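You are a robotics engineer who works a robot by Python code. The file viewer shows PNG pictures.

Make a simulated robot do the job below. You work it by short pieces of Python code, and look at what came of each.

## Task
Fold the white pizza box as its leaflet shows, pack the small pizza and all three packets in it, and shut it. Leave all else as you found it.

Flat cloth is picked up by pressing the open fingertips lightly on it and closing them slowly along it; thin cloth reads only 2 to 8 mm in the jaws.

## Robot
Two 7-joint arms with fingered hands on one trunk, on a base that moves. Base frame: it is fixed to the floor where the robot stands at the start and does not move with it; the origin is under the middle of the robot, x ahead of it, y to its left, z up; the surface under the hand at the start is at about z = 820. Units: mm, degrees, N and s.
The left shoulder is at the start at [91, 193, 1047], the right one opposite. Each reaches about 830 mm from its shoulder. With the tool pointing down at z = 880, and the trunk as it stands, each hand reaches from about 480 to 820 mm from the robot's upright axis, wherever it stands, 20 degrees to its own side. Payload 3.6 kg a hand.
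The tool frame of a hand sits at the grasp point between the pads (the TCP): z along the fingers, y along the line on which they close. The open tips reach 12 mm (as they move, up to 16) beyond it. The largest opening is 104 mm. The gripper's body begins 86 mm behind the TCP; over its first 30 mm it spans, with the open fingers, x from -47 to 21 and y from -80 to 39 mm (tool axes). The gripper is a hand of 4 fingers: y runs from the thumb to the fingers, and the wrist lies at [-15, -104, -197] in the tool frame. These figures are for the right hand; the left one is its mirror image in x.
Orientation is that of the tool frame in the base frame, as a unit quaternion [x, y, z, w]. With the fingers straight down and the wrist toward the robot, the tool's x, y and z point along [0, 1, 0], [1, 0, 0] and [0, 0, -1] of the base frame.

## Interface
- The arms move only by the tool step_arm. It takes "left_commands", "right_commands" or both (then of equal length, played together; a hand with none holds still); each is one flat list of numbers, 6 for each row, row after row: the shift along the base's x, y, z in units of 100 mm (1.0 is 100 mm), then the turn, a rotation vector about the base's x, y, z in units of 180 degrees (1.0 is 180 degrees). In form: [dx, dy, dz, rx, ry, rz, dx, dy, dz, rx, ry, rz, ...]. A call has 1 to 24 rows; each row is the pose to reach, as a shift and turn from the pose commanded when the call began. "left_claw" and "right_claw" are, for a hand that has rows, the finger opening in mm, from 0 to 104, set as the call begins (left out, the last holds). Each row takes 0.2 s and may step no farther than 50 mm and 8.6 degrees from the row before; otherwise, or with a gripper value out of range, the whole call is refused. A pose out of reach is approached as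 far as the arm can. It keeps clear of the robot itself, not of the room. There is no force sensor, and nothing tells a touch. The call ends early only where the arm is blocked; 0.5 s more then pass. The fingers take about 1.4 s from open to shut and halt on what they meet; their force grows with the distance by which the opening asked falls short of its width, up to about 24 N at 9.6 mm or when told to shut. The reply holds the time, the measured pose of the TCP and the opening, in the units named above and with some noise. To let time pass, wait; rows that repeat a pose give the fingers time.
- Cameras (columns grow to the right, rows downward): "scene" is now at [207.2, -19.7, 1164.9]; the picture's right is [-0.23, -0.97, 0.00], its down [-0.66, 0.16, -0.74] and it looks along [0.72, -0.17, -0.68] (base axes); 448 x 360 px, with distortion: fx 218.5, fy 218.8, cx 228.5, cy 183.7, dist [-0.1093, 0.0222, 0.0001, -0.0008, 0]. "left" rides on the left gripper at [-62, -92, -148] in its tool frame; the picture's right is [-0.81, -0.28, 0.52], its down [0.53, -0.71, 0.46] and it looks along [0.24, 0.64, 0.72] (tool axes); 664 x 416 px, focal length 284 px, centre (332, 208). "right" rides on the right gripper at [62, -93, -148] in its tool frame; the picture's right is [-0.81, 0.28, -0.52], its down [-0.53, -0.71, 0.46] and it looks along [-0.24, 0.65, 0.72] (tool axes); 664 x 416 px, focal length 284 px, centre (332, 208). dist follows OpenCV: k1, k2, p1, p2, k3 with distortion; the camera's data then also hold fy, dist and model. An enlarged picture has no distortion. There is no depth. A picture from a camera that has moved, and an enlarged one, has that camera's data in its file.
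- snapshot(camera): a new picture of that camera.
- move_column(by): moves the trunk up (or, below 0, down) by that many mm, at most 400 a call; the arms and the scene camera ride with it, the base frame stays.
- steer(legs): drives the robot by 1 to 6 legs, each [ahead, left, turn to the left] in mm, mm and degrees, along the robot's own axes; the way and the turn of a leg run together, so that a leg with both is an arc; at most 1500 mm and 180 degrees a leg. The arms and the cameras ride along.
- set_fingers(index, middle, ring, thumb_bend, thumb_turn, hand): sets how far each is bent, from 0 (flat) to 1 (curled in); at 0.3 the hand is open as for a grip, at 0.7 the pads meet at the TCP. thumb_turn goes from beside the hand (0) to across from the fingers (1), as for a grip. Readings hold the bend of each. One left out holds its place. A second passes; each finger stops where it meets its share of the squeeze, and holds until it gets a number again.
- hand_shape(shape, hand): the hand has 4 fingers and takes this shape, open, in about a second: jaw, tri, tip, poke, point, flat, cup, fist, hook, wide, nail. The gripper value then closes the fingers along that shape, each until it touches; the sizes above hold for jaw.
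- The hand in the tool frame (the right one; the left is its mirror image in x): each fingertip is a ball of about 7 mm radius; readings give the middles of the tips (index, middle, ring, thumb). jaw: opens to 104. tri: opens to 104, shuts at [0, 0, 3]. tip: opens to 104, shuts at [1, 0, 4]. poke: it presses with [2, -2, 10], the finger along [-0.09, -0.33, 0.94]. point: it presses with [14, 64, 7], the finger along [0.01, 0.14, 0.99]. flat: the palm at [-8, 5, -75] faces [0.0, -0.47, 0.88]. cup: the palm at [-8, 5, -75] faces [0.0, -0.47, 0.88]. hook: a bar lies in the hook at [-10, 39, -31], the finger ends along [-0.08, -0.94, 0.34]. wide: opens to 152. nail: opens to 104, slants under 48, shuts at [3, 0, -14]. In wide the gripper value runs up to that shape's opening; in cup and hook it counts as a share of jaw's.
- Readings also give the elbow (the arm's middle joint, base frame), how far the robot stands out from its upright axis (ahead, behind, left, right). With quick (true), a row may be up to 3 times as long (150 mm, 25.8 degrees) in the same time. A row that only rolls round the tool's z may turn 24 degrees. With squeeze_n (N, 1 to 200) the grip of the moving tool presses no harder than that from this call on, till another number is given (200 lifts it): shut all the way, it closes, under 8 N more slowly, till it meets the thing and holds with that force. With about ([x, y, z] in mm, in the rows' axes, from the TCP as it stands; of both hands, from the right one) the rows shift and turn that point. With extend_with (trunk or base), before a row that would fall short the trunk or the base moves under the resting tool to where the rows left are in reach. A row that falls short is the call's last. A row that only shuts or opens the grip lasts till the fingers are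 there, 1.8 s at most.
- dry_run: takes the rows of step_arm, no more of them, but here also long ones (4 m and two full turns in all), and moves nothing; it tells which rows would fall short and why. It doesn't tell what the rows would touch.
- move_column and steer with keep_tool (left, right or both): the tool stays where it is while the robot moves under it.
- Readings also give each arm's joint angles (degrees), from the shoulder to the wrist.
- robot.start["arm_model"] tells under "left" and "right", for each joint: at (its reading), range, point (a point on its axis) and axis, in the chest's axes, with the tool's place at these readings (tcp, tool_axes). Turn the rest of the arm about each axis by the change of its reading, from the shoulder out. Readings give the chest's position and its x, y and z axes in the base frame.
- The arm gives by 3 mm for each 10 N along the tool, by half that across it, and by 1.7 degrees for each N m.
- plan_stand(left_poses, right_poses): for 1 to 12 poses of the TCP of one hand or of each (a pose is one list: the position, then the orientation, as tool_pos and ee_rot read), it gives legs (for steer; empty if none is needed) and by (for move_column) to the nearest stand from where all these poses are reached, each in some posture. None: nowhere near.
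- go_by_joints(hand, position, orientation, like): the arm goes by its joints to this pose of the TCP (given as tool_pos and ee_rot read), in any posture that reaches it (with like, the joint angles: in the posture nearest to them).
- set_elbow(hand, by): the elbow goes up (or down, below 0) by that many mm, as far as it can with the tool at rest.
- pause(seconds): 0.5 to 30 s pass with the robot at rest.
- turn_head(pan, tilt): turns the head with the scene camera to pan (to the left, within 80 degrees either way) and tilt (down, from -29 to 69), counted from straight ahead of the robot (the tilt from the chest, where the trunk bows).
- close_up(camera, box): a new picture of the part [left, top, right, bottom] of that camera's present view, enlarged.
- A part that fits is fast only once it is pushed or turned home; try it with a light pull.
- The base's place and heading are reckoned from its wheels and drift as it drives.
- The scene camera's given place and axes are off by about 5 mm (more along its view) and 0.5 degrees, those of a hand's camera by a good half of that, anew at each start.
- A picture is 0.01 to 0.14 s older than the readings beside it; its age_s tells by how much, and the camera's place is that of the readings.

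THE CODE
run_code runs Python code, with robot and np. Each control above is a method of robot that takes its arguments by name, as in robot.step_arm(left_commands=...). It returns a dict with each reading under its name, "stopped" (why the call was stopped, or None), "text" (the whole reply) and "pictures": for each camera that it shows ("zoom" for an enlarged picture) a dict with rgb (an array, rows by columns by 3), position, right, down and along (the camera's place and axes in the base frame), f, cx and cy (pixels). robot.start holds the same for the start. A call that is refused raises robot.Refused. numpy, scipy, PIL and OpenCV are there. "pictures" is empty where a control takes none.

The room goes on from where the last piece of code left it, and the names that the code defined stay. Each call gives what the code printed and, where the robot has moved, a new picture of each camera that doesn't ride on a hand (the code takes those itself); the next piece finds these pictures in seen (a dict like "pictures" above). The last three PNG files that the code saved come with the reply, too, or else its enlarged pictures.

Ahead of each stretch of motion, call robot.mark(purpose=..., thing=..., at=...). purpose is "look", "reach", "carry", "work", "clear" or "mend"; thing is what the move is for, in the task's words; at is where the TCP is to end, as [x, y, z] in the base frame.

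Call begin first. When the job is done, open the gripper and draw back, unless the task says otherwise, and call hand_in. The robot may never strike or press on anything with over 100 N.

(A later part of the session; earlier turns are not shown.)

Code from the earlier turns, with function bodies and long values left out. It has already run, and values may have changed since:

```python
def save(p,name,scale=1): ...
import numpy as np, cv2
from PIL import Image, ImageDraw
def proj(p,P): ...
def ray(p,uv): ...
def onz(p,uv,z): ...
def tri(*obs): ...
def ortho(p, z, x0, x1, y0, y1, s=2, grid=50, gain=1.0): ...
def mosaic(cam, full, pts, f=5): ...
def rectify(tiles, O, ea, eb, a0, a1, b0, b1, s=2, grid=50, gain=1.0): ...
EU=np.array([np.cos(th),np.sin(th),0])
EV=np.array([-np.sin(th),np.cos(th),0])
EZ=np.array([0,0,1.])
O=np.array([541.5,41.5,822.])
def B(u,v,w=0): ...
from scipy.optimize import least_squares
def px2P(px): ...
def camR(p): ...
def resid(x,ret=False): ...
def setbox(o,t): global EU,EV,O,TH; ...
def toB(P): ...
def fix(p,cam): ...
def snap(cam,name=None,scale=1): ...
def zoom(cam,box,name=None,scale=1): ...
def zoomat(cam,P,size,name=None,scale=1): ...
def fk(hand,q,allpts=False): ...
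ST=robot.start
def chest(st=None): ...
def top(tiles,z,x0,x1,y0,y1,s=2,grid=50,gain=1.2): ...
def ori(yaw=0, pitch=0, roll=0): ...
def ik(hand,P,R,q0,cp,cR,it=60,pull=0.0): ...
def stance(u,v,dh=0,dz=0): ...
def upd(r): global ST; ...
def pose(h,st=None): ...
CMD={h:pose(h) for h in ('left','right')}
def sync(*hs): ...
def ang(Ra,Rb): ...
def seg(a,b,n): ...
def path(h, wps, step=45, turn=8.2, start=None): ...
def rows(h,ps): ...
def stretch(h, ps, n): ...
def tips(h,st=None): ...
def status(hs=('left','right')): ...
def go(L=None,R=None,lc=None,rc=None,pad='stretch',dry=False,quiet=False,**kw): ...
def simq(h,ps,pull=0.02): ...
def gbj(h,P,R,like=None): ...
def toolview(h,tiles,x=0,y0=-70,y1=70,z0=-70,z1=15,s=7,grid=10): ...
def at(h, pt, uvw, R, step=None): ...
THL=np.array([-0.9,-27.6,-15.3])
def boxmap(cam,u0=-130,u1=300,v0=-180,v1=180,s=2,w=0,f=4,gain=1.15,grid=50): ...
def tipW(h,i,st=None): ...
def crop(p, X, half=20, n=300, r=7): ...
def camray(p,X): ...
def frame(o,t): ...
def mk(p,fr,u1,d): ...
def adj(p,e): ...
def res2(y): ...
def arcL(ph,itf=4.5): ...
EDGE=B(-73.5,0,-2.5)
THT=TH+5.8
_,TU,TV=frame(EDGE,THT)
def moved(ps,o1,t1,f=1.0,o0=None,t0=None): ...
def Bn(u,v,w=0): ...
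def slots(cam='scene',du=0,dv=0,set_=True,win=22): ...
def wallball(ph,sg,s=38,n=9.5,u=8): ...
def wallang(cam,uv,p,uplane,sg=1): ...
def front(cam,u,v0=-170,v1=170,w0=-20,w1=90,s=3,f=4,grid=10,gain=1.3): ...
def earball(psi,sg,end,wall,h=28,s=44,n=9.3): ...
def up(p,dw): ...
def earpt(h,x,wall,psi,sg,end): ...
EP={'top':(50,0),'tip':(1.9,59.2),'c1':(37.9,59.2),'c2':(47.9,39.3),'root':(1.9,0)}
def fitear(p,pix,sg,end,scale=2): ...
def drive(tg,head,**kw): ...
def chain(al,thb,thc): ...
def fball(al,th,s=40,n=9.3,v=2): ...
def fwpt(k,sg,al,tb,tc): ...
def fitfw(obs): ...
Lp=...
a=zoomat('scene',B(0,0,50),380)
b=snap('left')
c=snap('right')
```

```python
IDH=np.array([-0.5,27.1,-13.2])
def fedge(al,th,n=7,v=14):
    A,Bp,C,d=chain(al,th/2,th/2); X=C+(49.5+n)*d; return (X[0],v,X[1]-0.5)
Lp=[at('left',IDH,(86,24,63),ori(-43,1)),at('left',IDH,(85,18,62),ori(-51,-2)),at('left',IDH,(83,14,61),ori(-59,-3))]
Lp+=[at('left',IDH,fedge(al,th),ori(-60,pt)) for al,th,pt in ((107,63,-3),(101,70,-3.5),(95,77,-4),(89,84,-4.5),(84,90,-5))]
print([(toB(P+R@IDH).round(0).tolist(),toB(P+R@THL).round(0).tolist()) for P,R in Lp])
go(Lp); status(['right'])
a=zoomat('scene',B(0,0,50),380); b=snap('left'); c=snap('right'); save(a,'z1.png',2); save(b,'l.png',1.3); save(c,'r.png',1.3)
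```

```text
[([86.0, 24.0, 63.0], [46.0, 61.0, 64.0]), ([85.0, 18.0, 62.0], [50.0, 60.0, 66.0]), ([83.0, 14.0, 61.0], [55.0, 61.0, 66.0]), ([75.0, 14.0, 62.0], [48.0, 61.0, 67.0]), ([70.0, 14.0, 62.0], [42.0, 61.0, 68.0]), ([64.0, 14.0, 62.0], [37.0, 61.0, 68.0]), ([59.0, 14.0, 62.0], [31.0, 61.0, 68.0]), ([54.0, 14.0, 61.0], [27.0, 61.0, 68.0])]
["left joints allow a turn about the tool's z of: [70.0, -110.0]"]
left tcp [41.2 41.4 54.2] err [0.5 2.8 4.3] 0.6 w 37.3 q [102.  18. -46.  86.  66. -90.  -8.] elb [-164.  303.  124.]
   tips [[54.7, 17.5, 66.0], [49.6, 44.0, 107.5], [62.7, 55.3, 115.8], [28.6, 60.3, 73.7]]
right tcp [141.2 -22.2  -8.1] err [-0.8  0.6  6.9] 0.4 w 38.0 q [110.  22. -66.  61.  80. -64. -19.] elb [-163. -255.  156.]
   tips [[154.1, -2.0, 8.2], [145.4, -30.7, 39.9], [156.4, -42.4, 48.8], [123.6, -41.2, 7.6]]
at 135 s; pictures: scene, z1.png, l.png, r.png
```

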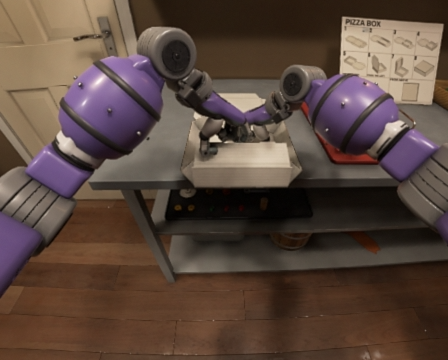

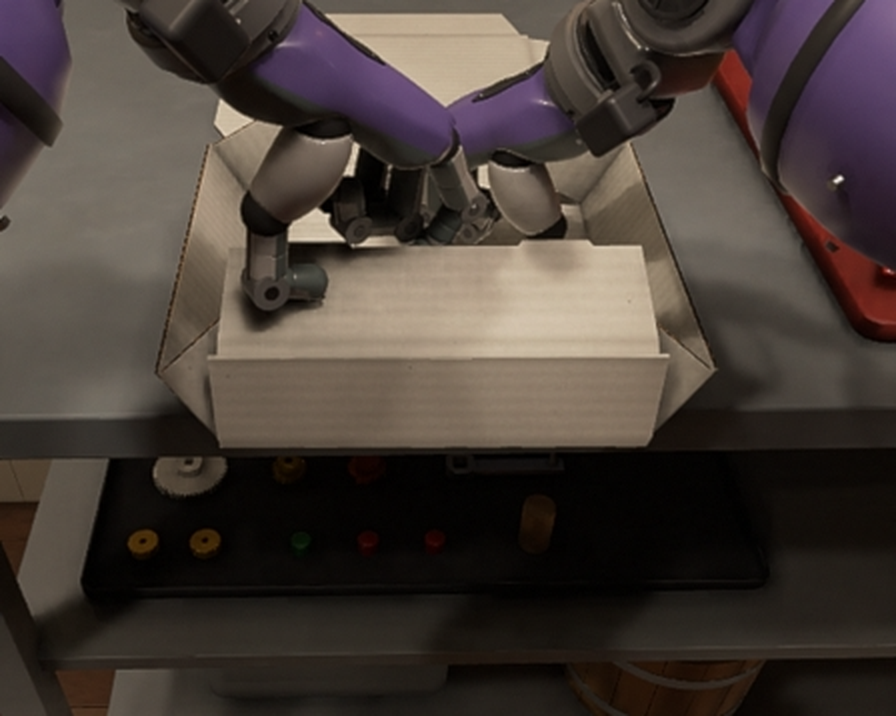

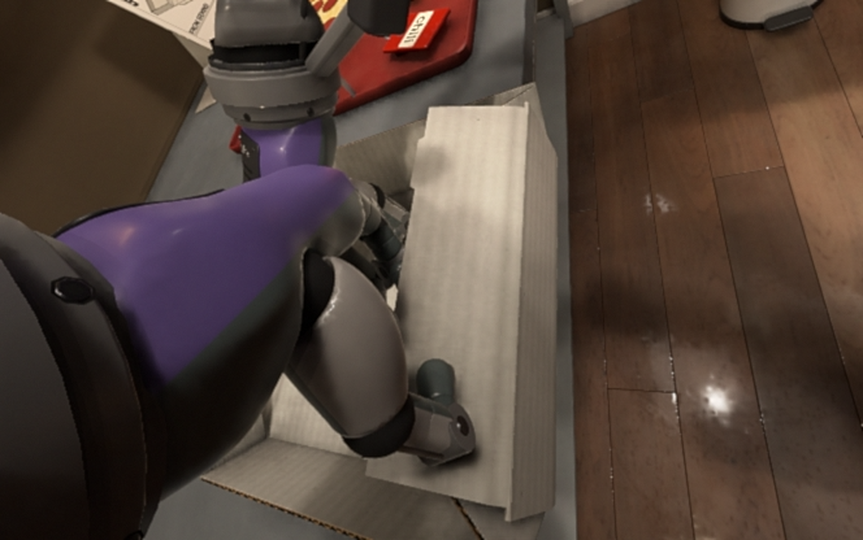

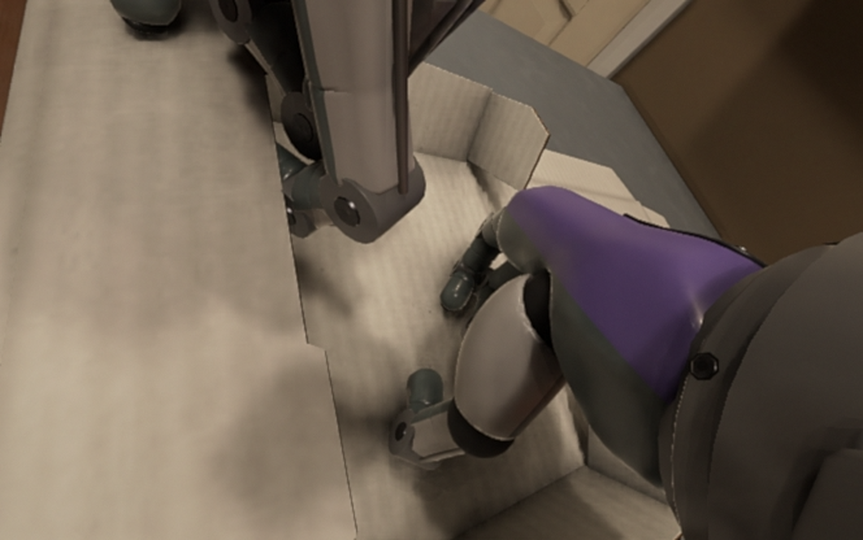

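```python
fitfw([(a,2,dict(BL=(207,355),BR=(670,355),DR=(640,246),DL=(228,248),AR=(650,445),AL=(220,446))),(b,1.3,dict(DR=(428,106),DL=(366,474),BL=(506,521)))])
zoomat('left',B(15,100,45),110,'z1.png',1.3); zoomat('scene',B(15,-100,45),110,'z2.png',2); zoomat('scene',B(15,100,45),110,'z3.png',2)
```

```text
outer 98.3 top 58.0 dv 1.9 rms 0.9
at 135 s; pictures: z1.png, z2.png, z3.png
```

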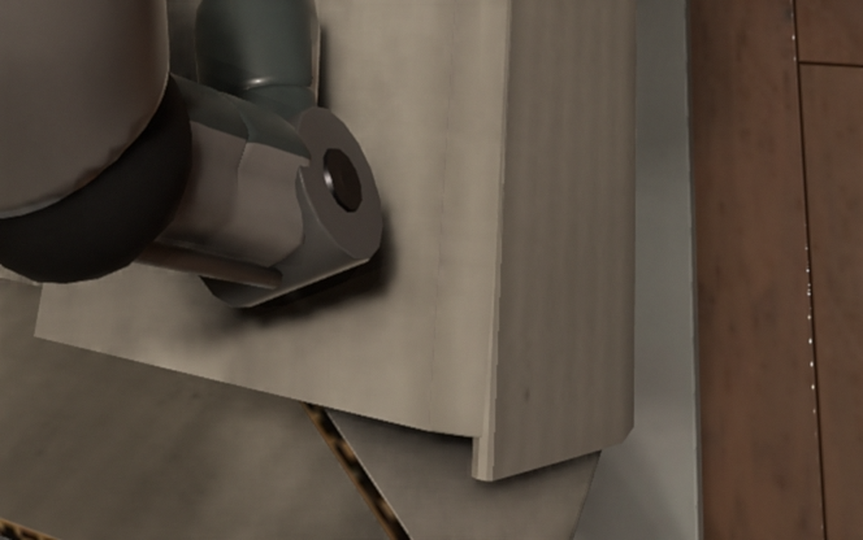

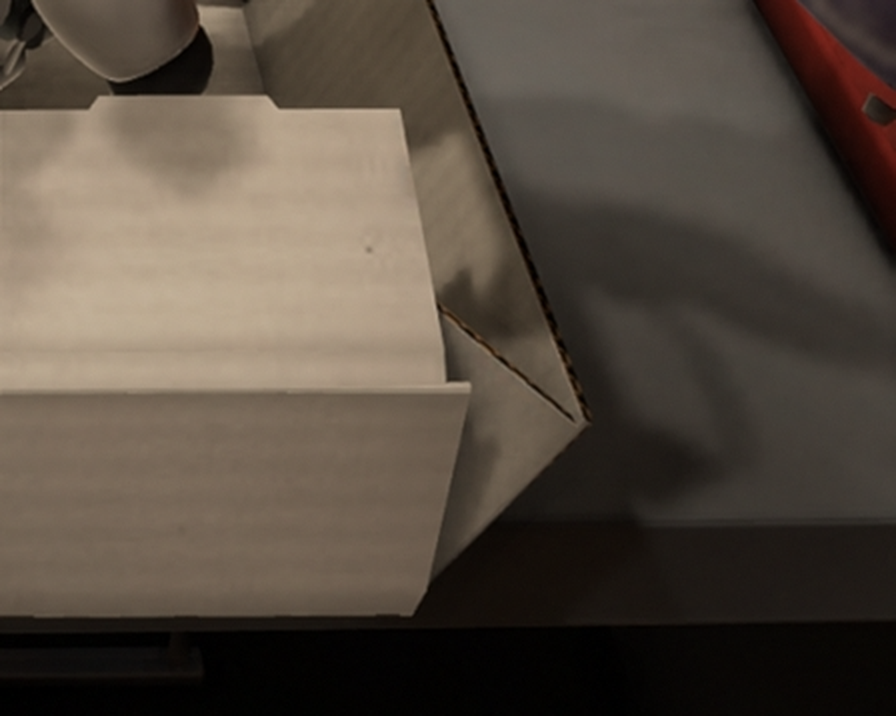

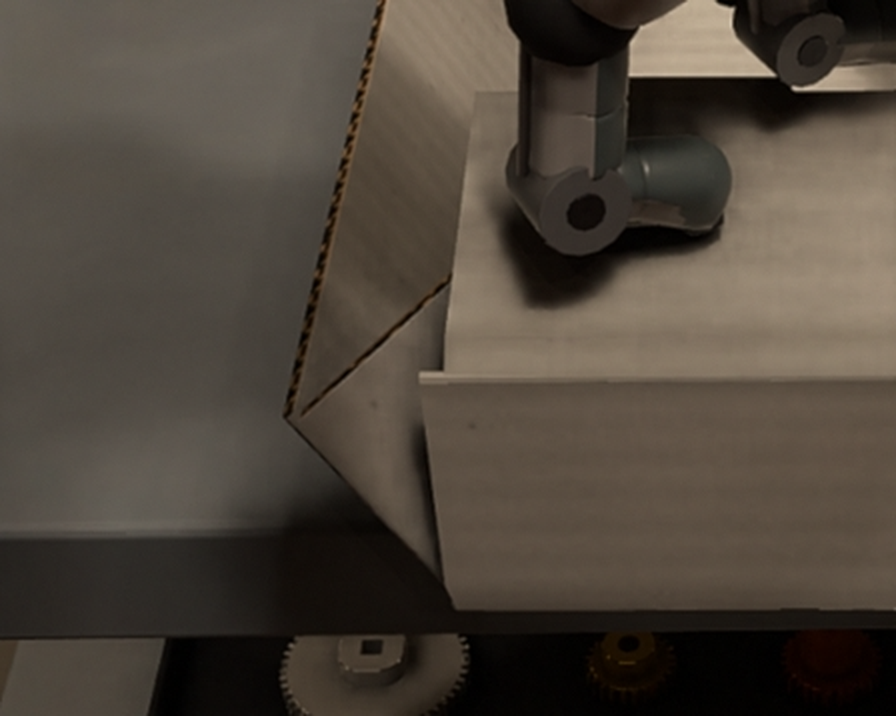

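```python
robot.mark(purpose='reach',thing='inner wall of the pizza box',at=B(25,-62,110).tolist())
go(R=path('right',[(B(141,-28,40),ori(52,0),25),(B(130,-60,100),ori(45,3),40)]),rc=75)
upd(robot.hand_shape(shape='jaw',hand='right'))
RR=ori(8,20)
Rp=path('right',[(B(70,-75,112),ori(25,12),40),(B(25,-64,105),RR,30)]); simq('right',Rp)
go(R=Rp,rc=75); status(['left']); print(ST['right_fingertips'])
a=zoomat('scene',B(0,0,50),380); b=snap('left'); c=snap('right'); save(a,'z1.png',2); save(b,'l.png',1.3); save(c,'r.png',1.3)
```

```text
["right joints allow a turn about the tool's z of: [130.0, -40.0]"]
right tcp [129.5 -62.   98.7] err [-0.5 -2.  -1.3] 0.2 w 74.3 q [116.  30. -60.  73.  79. -71.  -7.] elb [-171. -296.  194.]
   tips [[161.5, -30.4, 97.6], [131.7, -72.5, 144.9], [140.5, -86.6, 153.8], [99.1, -93.2, 94.0]]
right end q [110.  45. -66. 126.  36. -83.  65.] min margin 18 max err 0.0 elbow [-223. -366.  173.]
["right joints allow a turn about the tool's z of: [100.0, -230.0]"]
right tcp [ 25.1 -62.9 103. ] err [ 0.1  1.1 -2. ] 0.3 w 74.9 q [109.  45. -65. 126.  36. -84.  64.] elb [-221. -362.  167.]
   tips [[66.8, -51.8, 114.2], [69.6, -67.6, 114.0], [70.1, -84.4, 118.3], [-17.2, -68.7, 83.9]]
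left tcp [41.7 40.1 54.2] err [1.  1.5 4.3] 0.8 w 39.0 q [102.  19. -46.  86.  66. -90.  -8.] elb [-164.  303.  124.]
   tips [[55.4, 14.2, 65.4], [49.8, 42.8, 102.6], [62.9, 54.1, 112.0], [28.8, 59.8, 73.2]]
[[5.3, 44.1, 4.2], [-10.7, 44.6, 4.5], [-27.4, 44.4, -0.2], [-0.1, -46.6, 3.4]]
at 141 s; pictures: scene, z1.png, l.png, r.png
```

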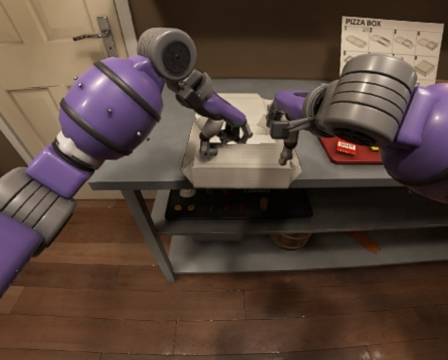

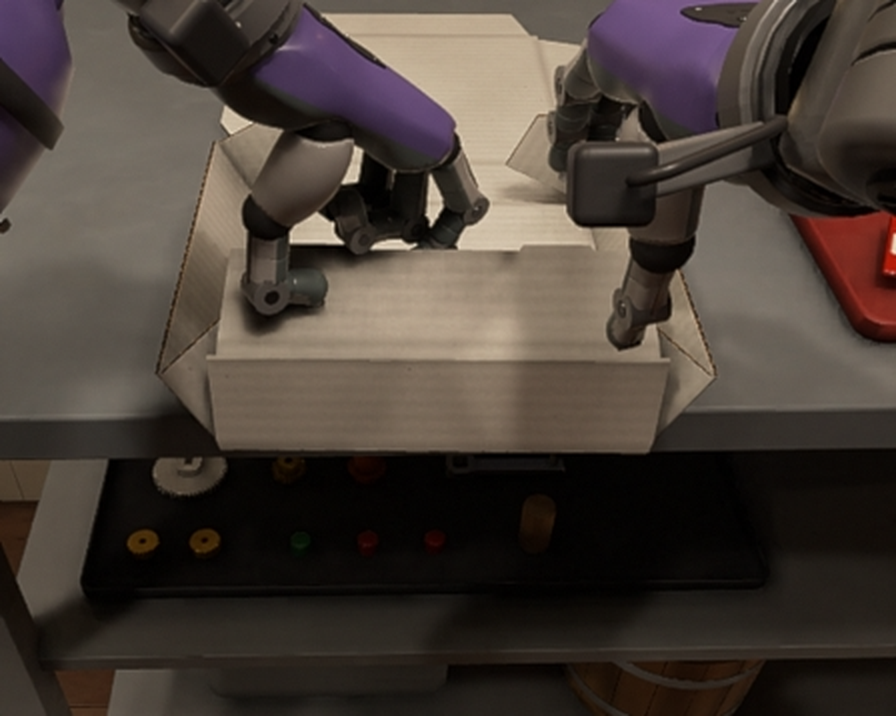

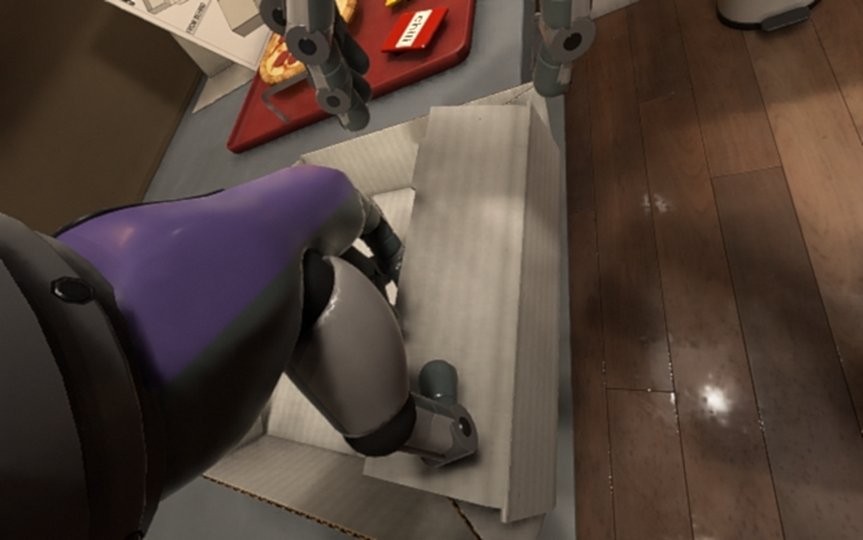

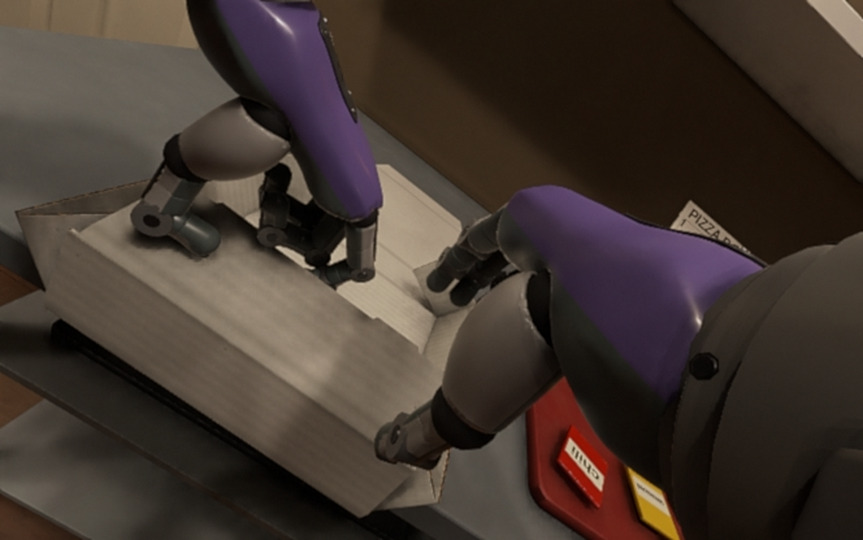

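```python
def fitfw(obs,upd_=False):
    def f(z): return np.concatenate([proj(p,fwpt(k[0],1 if k[1]=='L' else -1,z[0],z[1]/2,z[1]/2)+z[2]*EV+z[3]*EU+z[4]*EZ)-np.array(v)/sc for p,sc,pix in obs for k,v in pix.items()]+[[z[4]/1.5]])
    s=least_squares(f,[90,60,0,0,0]); print('outer %.1f top %.1f dv %.1f du %.1f dw %.1f rms %.1f'%(*s.x,np.sqrt(np.mean(s.fun**2)))); return s.x
z=fitfw([(a,2,dict(BL=(208,357),BR=(670,359),DL=(229,250),AR=(651,451),AL=(220,450))),(b,1.3,dict(DR=(431,106),DL=(363,474),BL=(503,522))),(c,1.3,dict(BL=(74,231),AR=(364,517),AL=(48,303)))])
X,e=tri((a,np.array((522,245))/2),(b,np.array((414,189))/1.3),(c,np.array((378,318))/1.3)); print(toB(X),e)
X,e=tri((a,np.array((229,250))/2),(b,np.array((363,474))/1.3)); print(toB(X),e)
zoomat('left',B(60,-55,90),130,'z1.png',1.3)
```

```text
outer 100.6 top 54.4 dv 2.0 du -0.3 dw -1.7 rms 2.0
[ 60.85 -39.74  70.41] [1.1, 0.5, 0.8]
[63.79 99.51 67.99] [0.3, 0.3]
at 141 s; pictures: z1.png
```

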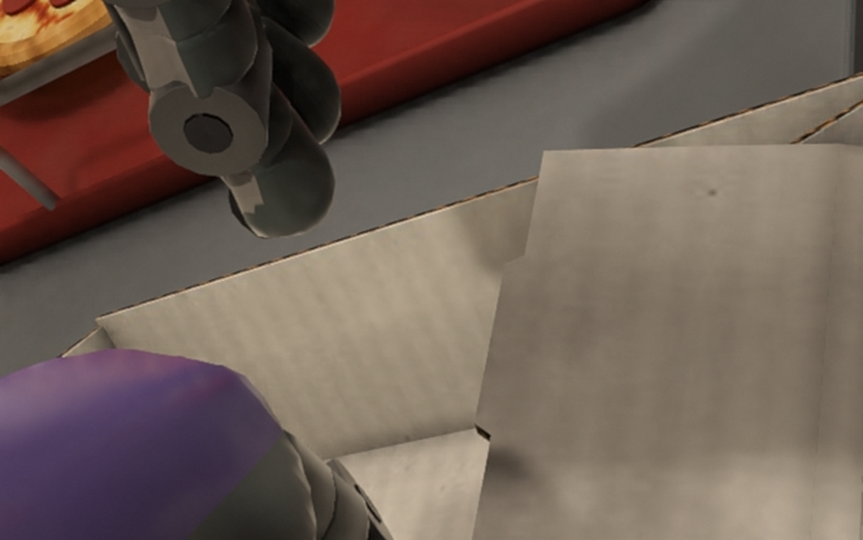

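```python
ZS=zoomat('scene',B(60,-30,70),150); ZL=zoomat('left',B(60,-55,80),130); ZR=zoomat('right',B(60,-10,70),130)
def mark(p,Xs,name,scale):
    im=Image.fromarray(p['rgb']); im=im.resize((int(im.width*scale),int(im.height*scale)),Image.LANCZOS); d=ImageDraw.Draw(im)
    for X,r in Xs:
        uv=proj(p,X)*scale
        if np.isnan(uv).any(): continue
        rr=max(2,r*p['f']/((X-p['position'])@p['along'])*scale); d.ellipse([uv[0]-rr,uv[1]-rr,uv[0]+rr,uv[1]+rr],outline=(255,0,0))
    im.save(name)
Xs=[(tipW('left',0),7),(tipW('left',3),7),(tipW('right',0),7),(tipW('right',1),7),(B(60.85,-39.74,70.41),0)]
mark(ZS,Xs,'z1.png',2); mark(ZL,Xs,'z2.png',1.3); mark(ZR,Xs,'z3.png',1.3)
```

```text
at 141 s; pictures: z1.png, z2.png, z3.png
```

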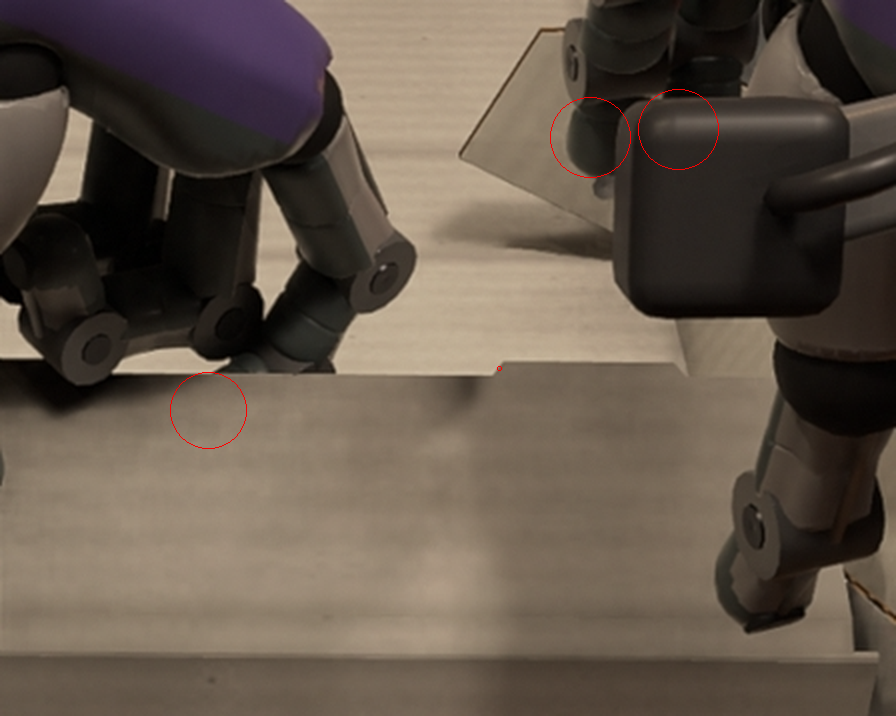

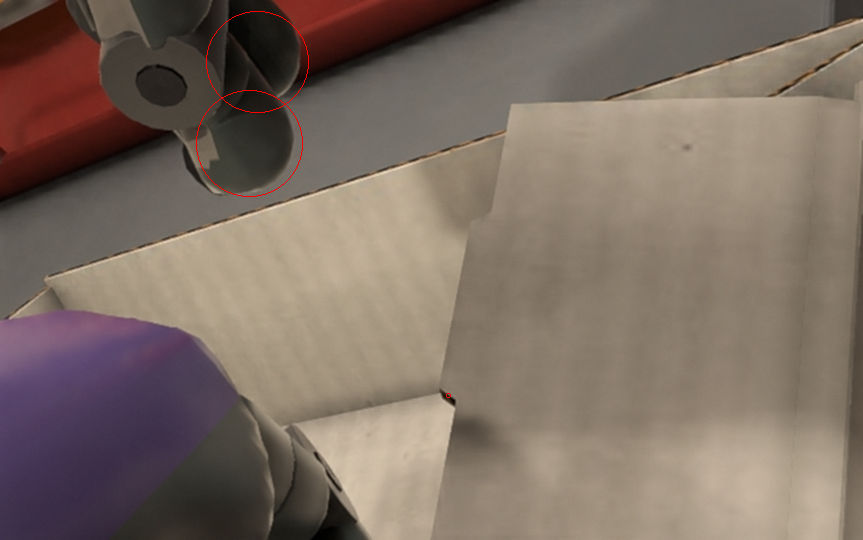

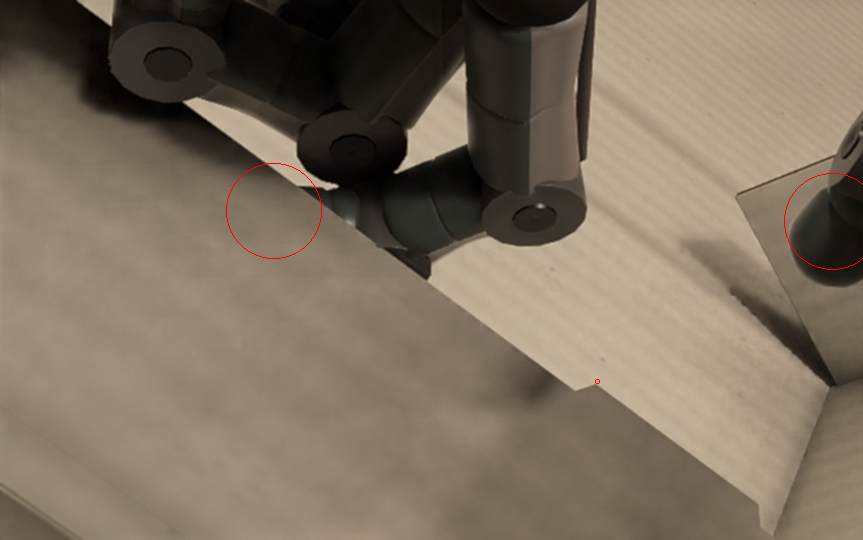

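```python
X,e=tri((ZS,np.array((503,362))/2),(ZL,np.array((442,389))/1.3),(ZR,np.array((595,385))/1.3)); T1=toB(X); print(T1,e)
X,e=tri((ZS,np.array((674,364))/2),(ZL,np.array((471,221))/1.3),(ZR,np.array((758,504))/1.3)); T2=toB(X); print(T2,e)
IDJ=np.array([5.3,44.6,4.4]); RR=ori(3,20)
Te=(T1+T2)/2
Rp=path('right',[at('right',IDJ,(Te[0]+3,-47,Te[2]+14),RR,14),at('right',IDJ,(Te[0]+3,-47,Te[2]+3.5),RR,5)])
go(R=Rp); status(['left'])
zoomat('left',B(60,-55,80),130,'z2.png',1.3); snap('right','r.png',1.3)
```

```text
[ 60.92 -40.08  71.1 ] [0.6, 0.7, 1.3]
[ 60.26 -71.68  71.33] [0.2, 1.1, 1.4]
["right joints allow a turn about the tool's z of: [80.0, -240.0]"]
right tcp [ 21.8 -54.6  63. ] err [ 1.3 -0.  -0.5] 0.3 w 74.6 q [104.  42. -68. 127.  26. -88.  71.] elb [-219. -348.  142.]
   tips [[65.2, -45.9, 74.8], [65.8, -63.0, 74.0], [64.9, -79.8, 78.3], [-20.7, -56.9, 43.9]]
left tcp [41.6 40.1 54.1] err [0.9 1.5 4.2] 0.8 w 39.0 q [102.  19. -46.  86.  66. -90.  -8.] elb [-164.  303.  124.]
   tips [[55.3, 14.1, 65.3], [49.7, 42.7, 102.5], [62.8, 54.1, 111.9], [28.7, 59.8, 73.1]]
at 142 s; pictures: scene, z2.png, r.png
```

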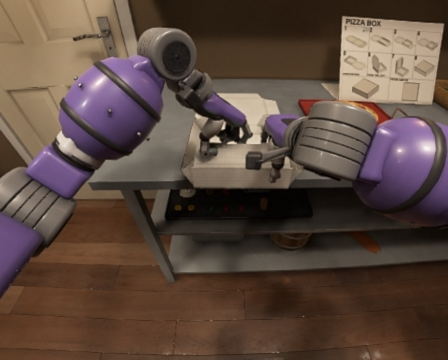

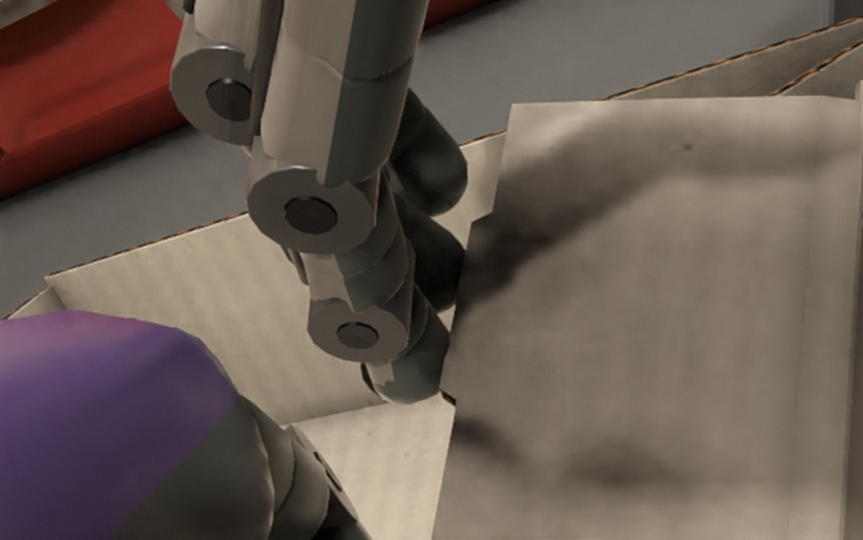

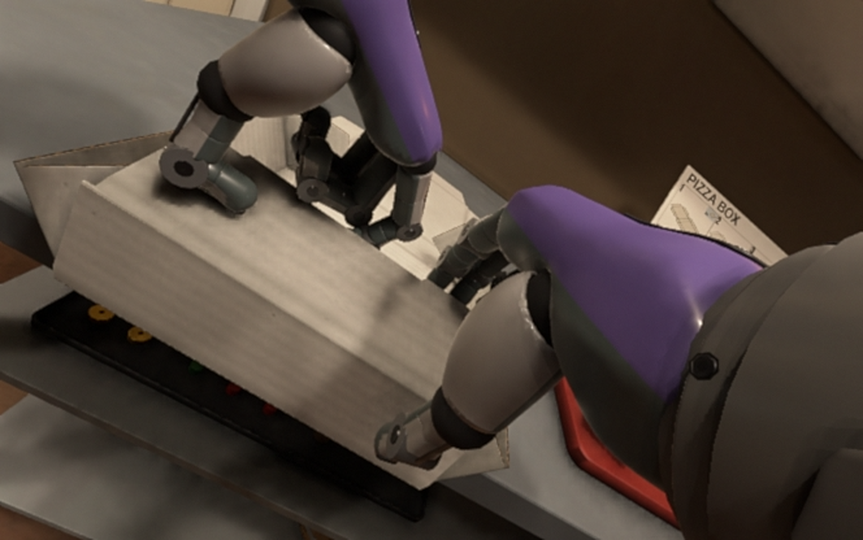

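```python
go(R=[at('right',IDJ,(Te[0]+1.5,-47,Te[2]+8),RR),at('right',IDJ,(Te[0]-0.5,-47,Te[2]+7),RR),at('right',IDJ,(Te[0]-0.5,-47,Te[2]+2),RR)])
Pl,Rl=CMD['left']
robot.mark(purpose='clear',thing='inner wall of the pizza box',at=(Pl+20*EU+45*EV+70*EZ).tolist())
go(path('left',[(Pl+16*EU+8*EZ,Rl,8),(Pl+21*EU+6*EV+30*EZ,Rl,12),(Pl+10*EU+45*EV+70*EZ,Rl,30)]),path('right',[at('right',IDJ,(Te[0]-1,-47,Te[2]+1),RR)]),pad='hold')
a=zoomat('scene',B(0,0,50),380); b=snap('left'); c=snap('right'); save(a,'z1.png',2); save(b,'l.png',1.3); save(c,'r.png',1.3)
```

```text
["right joints allow a turn about the tool's z of: [80.0, -240.0]"]
right tcp [ 17.4 -53.4  61. ] err [ 0.3  1.2 -1. ] 0.4 w 77.0 q [105.  42. -70. 128.  26. -88.  72.] elb [-219. -353.  144.]
   tips [[61.3, -45.2, 72.6], [61.3, -61.8, 72.1], [60.4, -78.6, 76.3], [-25.2, -55.7, 41.9]]
["left joints allow a turn about the tool's z of: [60.0, -160.0]", "right joints allow a turn about the tool's z of: [90.0, -240.0]"]
left tcp [ 51.6  85.1 121.5] err [0.9 1.4 1.6] 0.2 w 41.2 q [109.  21. -41.  83.  72. -97. -11.] elb [-163.  317.  158.]
   tips [[65.3, 59.2, 132.9], [60.5, 88.5, 168.6], [73.1, 99.1, 177.9], [36.9, 107.6, 139.7]]
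right tcp [ 15.9 -54.2  60.6] err [-0.6  0.4 -0.4] 0.3 w 74.7 q [105.  42. -70. 128.  26. -88.  72.] elb [-219. -351.  143.]
   tips [[58.6, -45.9, 71.9], [59.9, -62.5, 71.6], [59.1, -79.3, 75.9], [-26.7, -56.6, 41.6]]
at 146 s; pictures: scene, z1.png, l.png, r.png
```

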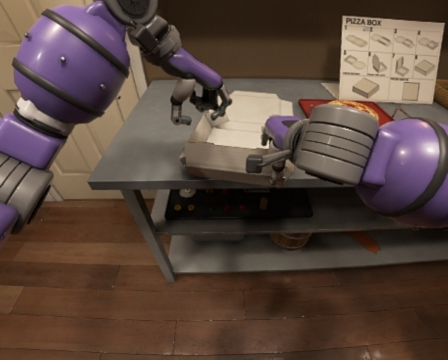

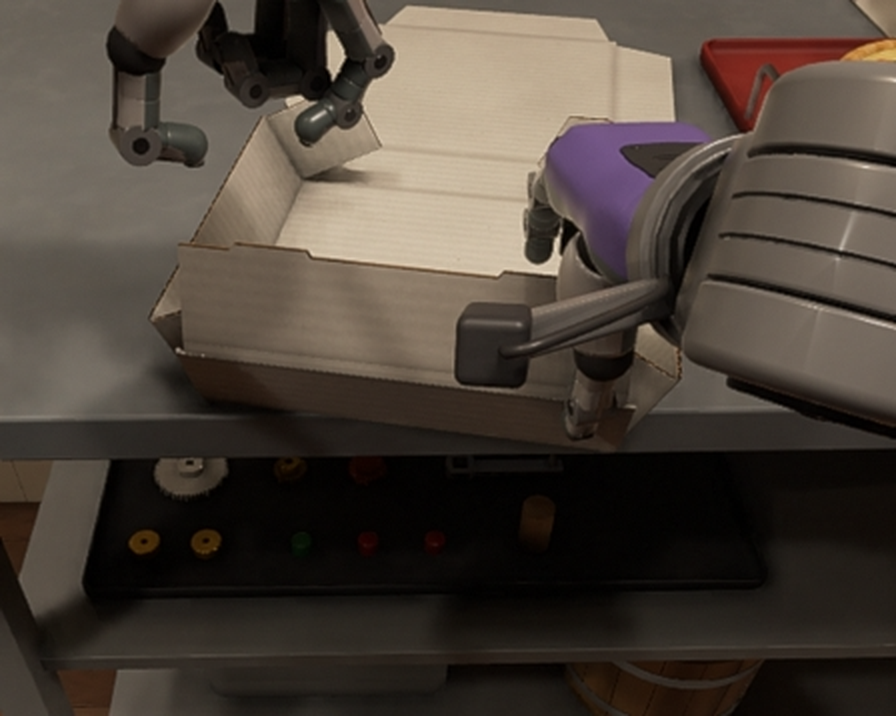

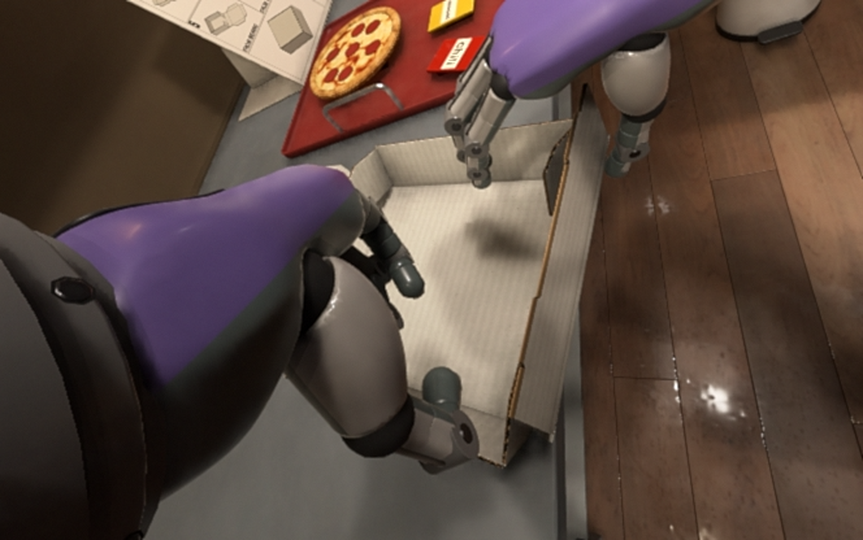

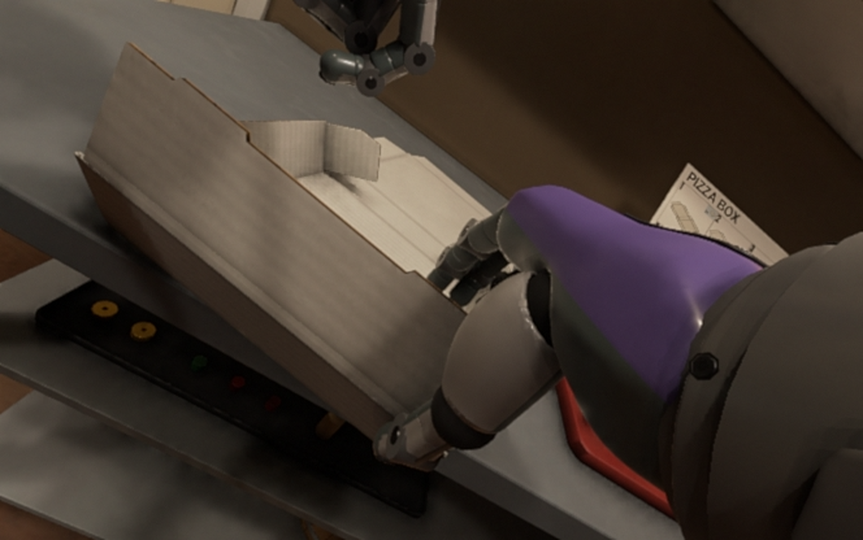

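```python
boxmap('scene',u0=-60,u1=540,v0=-260,v1=160,s=2).save('oa.png'); boxmap('left',u0=-60,u1=540,v0=-260,v1=160,s=2).save('ob.png')
ZL=zoomat('left',B(15,0,50),260,'z2.png',1.5)
```

```text
at 146 s; pictures: oa.png, ob.png, z2.png
```

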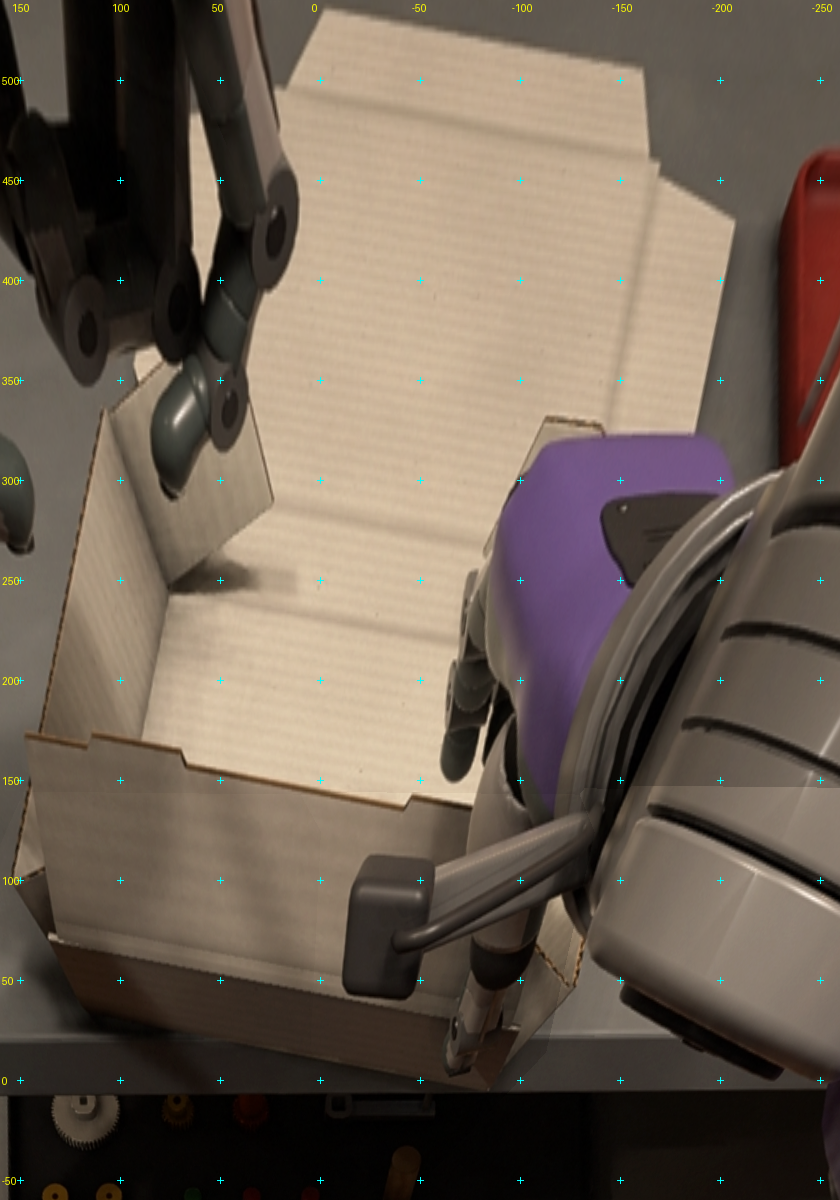

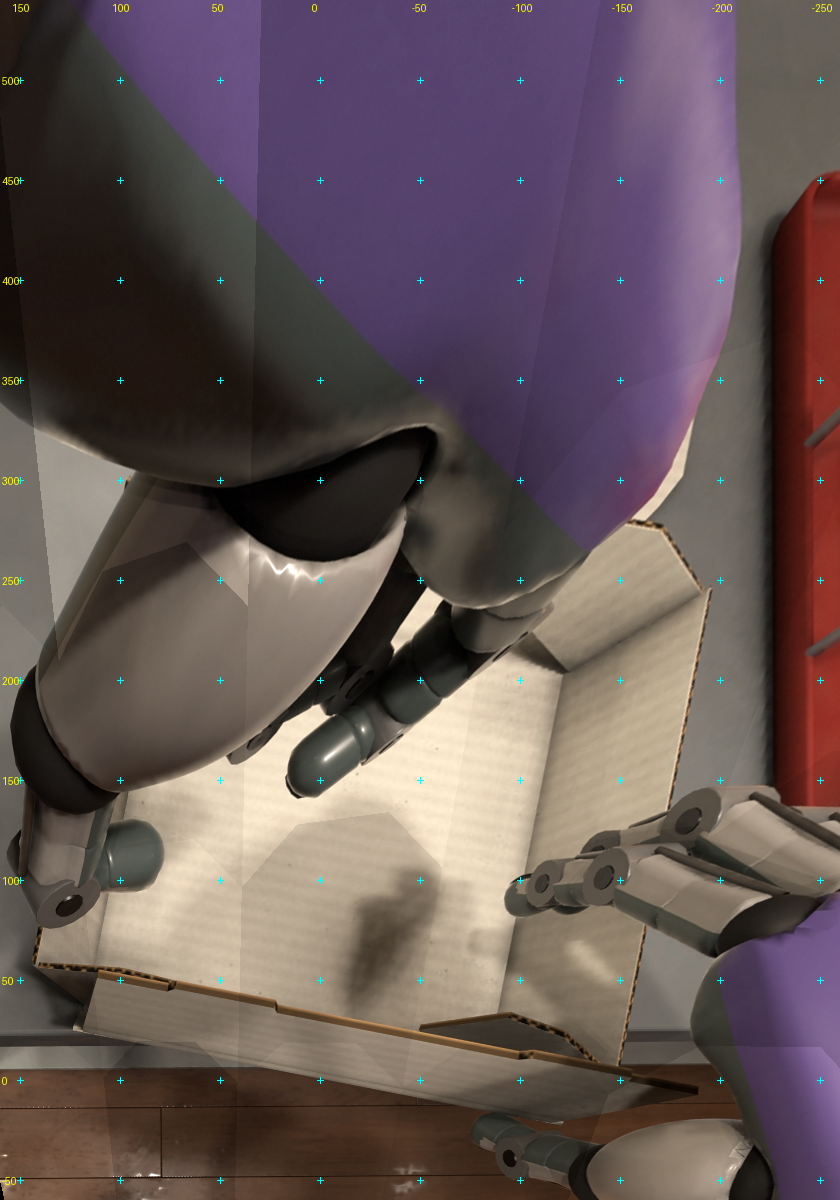

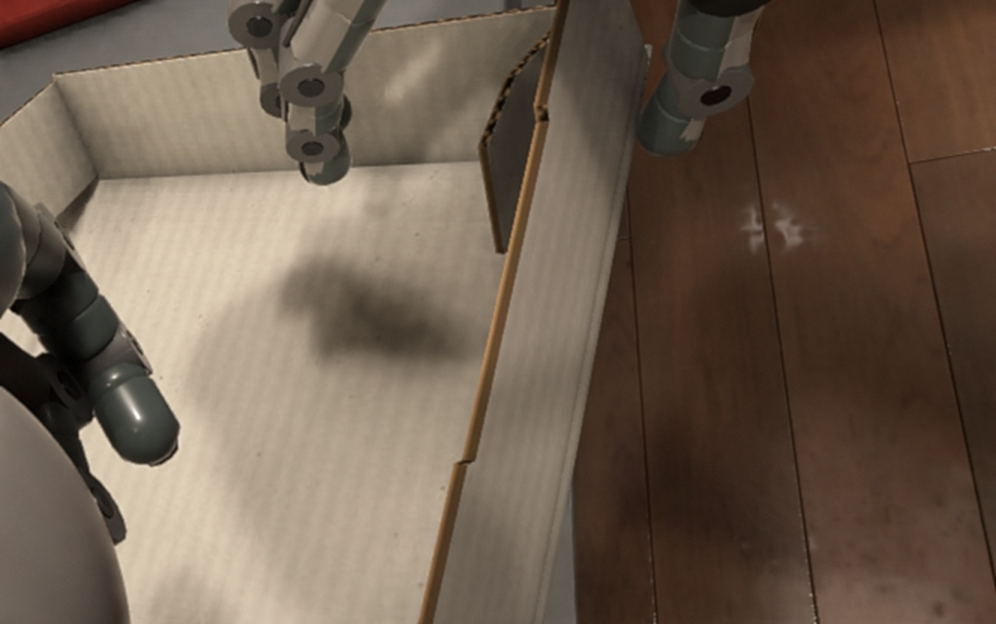

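```python
def fitpose(pairs):
    # pairs: (nominal uv, seen uv in present frame)
    N=np.array([p[0] for p in pairs],float); M=np.array([p[1] for p in pairs],float)
    def f(z):
        t=np.radians(z[2]); Rm=np.array([[np.cos(t),-np.sin(t)],[np.sin(t),np.cos(t)]]); return (N@Rm.T+z[:2]-M).ravel()
    s=least_squares(f,[0,0,0]); print('shift',s.x.round(1),'res',s.fun.round(1)); setbox(B(s.x[0],s.x[1]),TH+s.x[2]); print('edge at u',round(float((EDGE-O)@TU),1),'vs table',round(TH-THT,1))
m=lambda px,u1=540,v1=160,s=2:(u1-px[1]/s,v1-px[0]/s)
fitpose([((511.5,80.8),m((325,9))),((511.5,-80.8),m((642,69))),((467.8,-98.1),m((659,162))),((444.9,-140.5),m((735,221))),((210.5,102),m((169,592))),((-1,-102.7),m((490,1088))),((210.5,-102),m((565,672)))])
z=fitfw([(a,2,dict(BL=(176,349),BR=(635,409),DL=(179,245),AR=(612,450))),(b,1.3,dict(DR=(585,85),BL=(551,441))),(c,1.3,dict(BL=(76,155),DL=(128,43)))])
ZR=fitear(ZL,dict(tip=(501,251),c1=(482,146),c2=(512,76)),-1,'f',1.5)
zoomat('left',B(0,90,45),110,'z1.png',1.3); ZL2=zoomat('left',B(0,90,45),110)
status()
```

```text
shift [ 18.   15.9 -11. ] res [ 0.   0.3 -0.8  0.1 -0.5 -0.  -1.5  0.7  0.1  0.4  1.4  0.3  1.2 -1.8]
edge at u 5.7 vs table -11.4
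outer 64.5 top 33.2 dv 0.6 du 0.6 dw -1.5 rms 1.1
wall 67.3 ear 100.7 rms 0.5
left tcp [ 19.8  74.3 121.5] err [0.6 1.6 1.6] 0.2 w 41.2 q [109.  21. -41.  83.  72. -97. -11.] elb [-235.  261.  158.]
   tips [[38.2, 51.5, 132.9], [27.9, 79.4, 168.6], [38.2, 92.2, 177.9], [1.1, 93.7, 139.7]]
right tcp [ 11.3 -69.2  60.6] err [-0.6  0.3 -0.4] 0.3 w 74.7 q [105.  42. -70. 128.  26. -88.  72.] elb [-162. -405.  143.]
   tips [[51.6, -53.0, 71.9], [56.1, -69.0, 71.6], [58.5, -85.6, 75.9], [-30.0, -79.7, 41.6]]
at 146 s; pictures: z1.png
```

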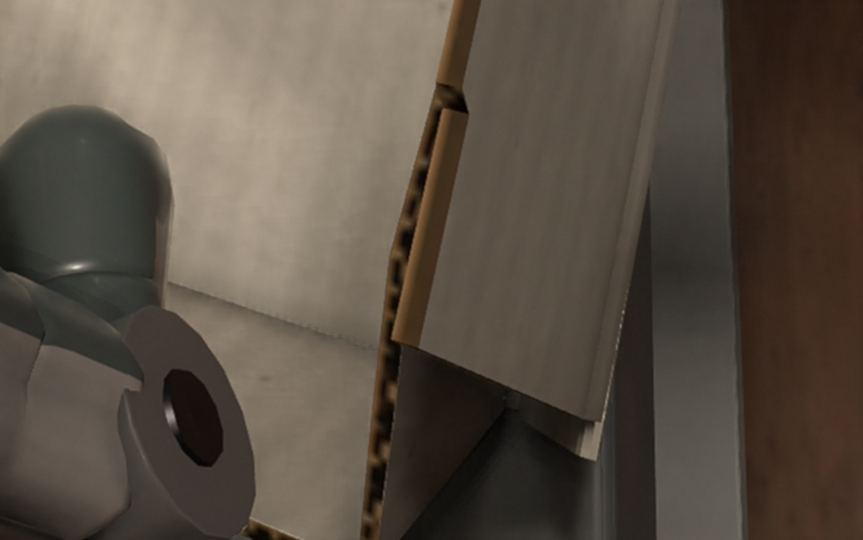

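```python
def fitpsi(p,pix,sg,end,wall,scale):
    f=lambda z: np.concatenate([proj(p,B(*earpt(*EP[k],wall,z[0],sg,end)))-np.array(v)/scale for k,v in pix.items()])
    s=least_squares(f,[90]); print('ear %.1f rms %.1f'%(*s.x,np.sqrt(np.mean(s.fun**2))))
fitear(ZL2,dict(c2=(395,252),c1=(443,88)),1,'f',1.3)
fitear(a,dict(top=(150,319)),1,'f'); fitear(a,dict(top=(680,378)),-1,'f')
mark(ZL2,[(B(*earpt(*EP[k],64,ps,1,'f')),0) for k in ('c1','c2') for ps in (90,100,110)],'z1.png',1.3)
```

```text
wall 63.1 ear 87.7 rms 4.4
wall 64.5 ear 90.0 rms 0.3
wall 66.3 ear 90.0 rms 0.3
at 146 s; pictures: z1.png
```

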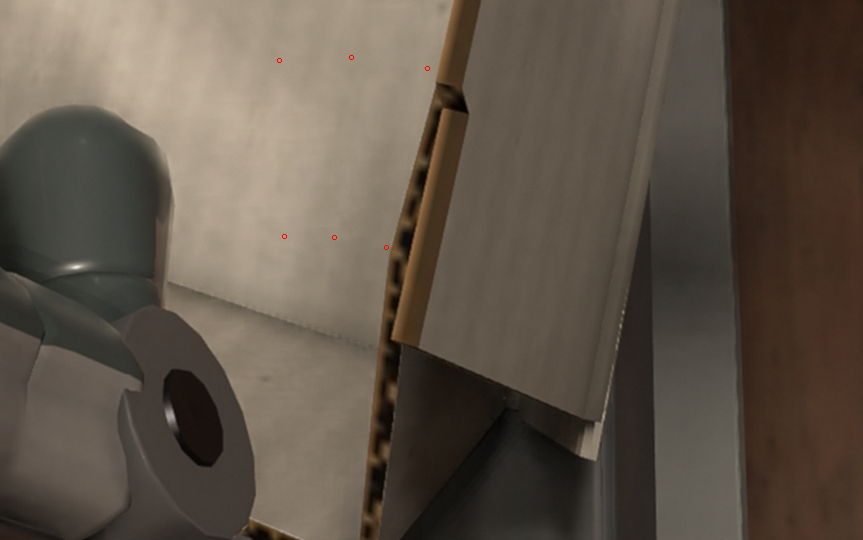

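```python
cp,cR=chest(); print(toB(ST['robot x, y, heading'][:2]+[0]))
def chk(h,P,R,q0=None):
    q,e,m,el=ik(h,P,R,ST[h+'_joint angles'] if q0 is None else q0,cp,cR,pull=0.05); print(h,toB(P).round(0),q.round(0),'err',round(e,1),'margin',round(m),'elb',toB(el).round(0)); return q
chk('left',B(150,35,-15),ori(-55,0)); chk('left',B(150,30,-15),ori(-65,0))
for P,o in (((-19,5,87),(0,-5)),((-18,5,60),(0,-25)),((-18,5,48),(0,-40)),((-10,0,65),(0,40)),((-10,0,65),(0,30)),((-10,0,65),(15,40)),((10,0,45),(0,10)),((3,0,25),(0,-10)),((-45,-75,35),(25,-10))): chk('right',B(*P),ori(*o))
```

```text
[-556.56  -90.32 -821.95]
left [150.  35. -15.] [116.  -4. -44.  15.  73. -69. -56.] err 3.5 margin 13 elb [-190.  128.  194.]
left [150.  30. -15.] [115.  -3. -45.  19.  75. -75. -63.] err 25.7 margin 17 elb [-192.  135.  185.]
right [-19.   5.  87.] [ 128.   21.  -80.  103.   62. -100.   88.] err 0.0 margin 15 elb [-119. -295.  241.]
right [-18.   5.  60.] [126.  19. -79.  86.  78. -98.  76.] err 0.0 margin 17 elb [-117. -281.  229.]
right [-18.   5.  48.] [ 125.   14.  -79.   69.   88. -100.   66.] err 0.0 margin 15 elb [-117. -256.  223.]
right [-10.   0.  65.] [  94.   19.  -76.  123.  -16. -111.   75.] err 0.0 margin 4 elb [-157. -287.   71.]
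right [-10.   0.  65.] [ 106.   20.  -79.  122.    6. -112.   85.] err 0.0 margin 3 elb [-133. -291.  127.]
right [-10.   0.  65.] [ 96.  30. -76. 130.  -9. -93.  76.] err 0.0 margin 14 elb [-160. -347.   87.]
right [10. -0. 45.] [ 116.   22.  -80.  110.   36. -101.   88.] err 0.0 margin 14 elb [-122. -301.  178.]
right [ 3. -0. 25.] [119.  22. -79.  97.  58. -96.  81.] err 0.0 margin 19 elb [-120. -296.  193.]
right [-45. -75.  35.] [116.  41. -74. 117.  65. -88.  59.] err 0.0 margin 27 elb [-148. -397.  190.]
at 146 s; pictures: none, as the robot has not moved
```

```python
Pr,Rr=CMD['right']
robot.mark(purpose='mend',thing='right front ear of the pizza box',at=B(0,-90,135).tolist())
go(R=path('right',[(Pr-8*EU+20*EZ,Rr,22),(Pr-8*EU+80*EZ-20*EV,ori(25,8),32)]),quiet=True)
drive(B(-525,10),TH)
status()
boxmap('scene',u0=-60,u1=540,v0=-210,v1=210,s=2).save('oa.png')
```

```text
["right joints allow a turn about the tool's z of: [150.0, -200.0]"]
[40.94 97.04] [-522.33    0.34] -0.28443193310099346
left tcp [ 72.2  59.7 120.6] err [0. 0. 0.] 0.0 w 41.2 q [109.  21. -41.  83.  72. -97. -11.] elb [-137.  294.  160.]
   tips [[85.9, 33.8, 131.9], [81.3, 63.1, 167.7], [93.9, 73.6, 176.9], [57.6, 82.3, 138.8]]
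right tcp [ 27.  -98.1 140. ] err [0. 0. 0.] 0.0 w 74.7 q [116.  44. -59. 120.  58. -89.  53.] elb [-195. -389.  200.]
   tips [[68.7, -81.8, 142.0], [72.1, -98.8, 142.1], [76.2, -114.3, 146.4], [-17.4, -109.1, 130.4]]
at 149 s; pictures: scene, oa.png
```

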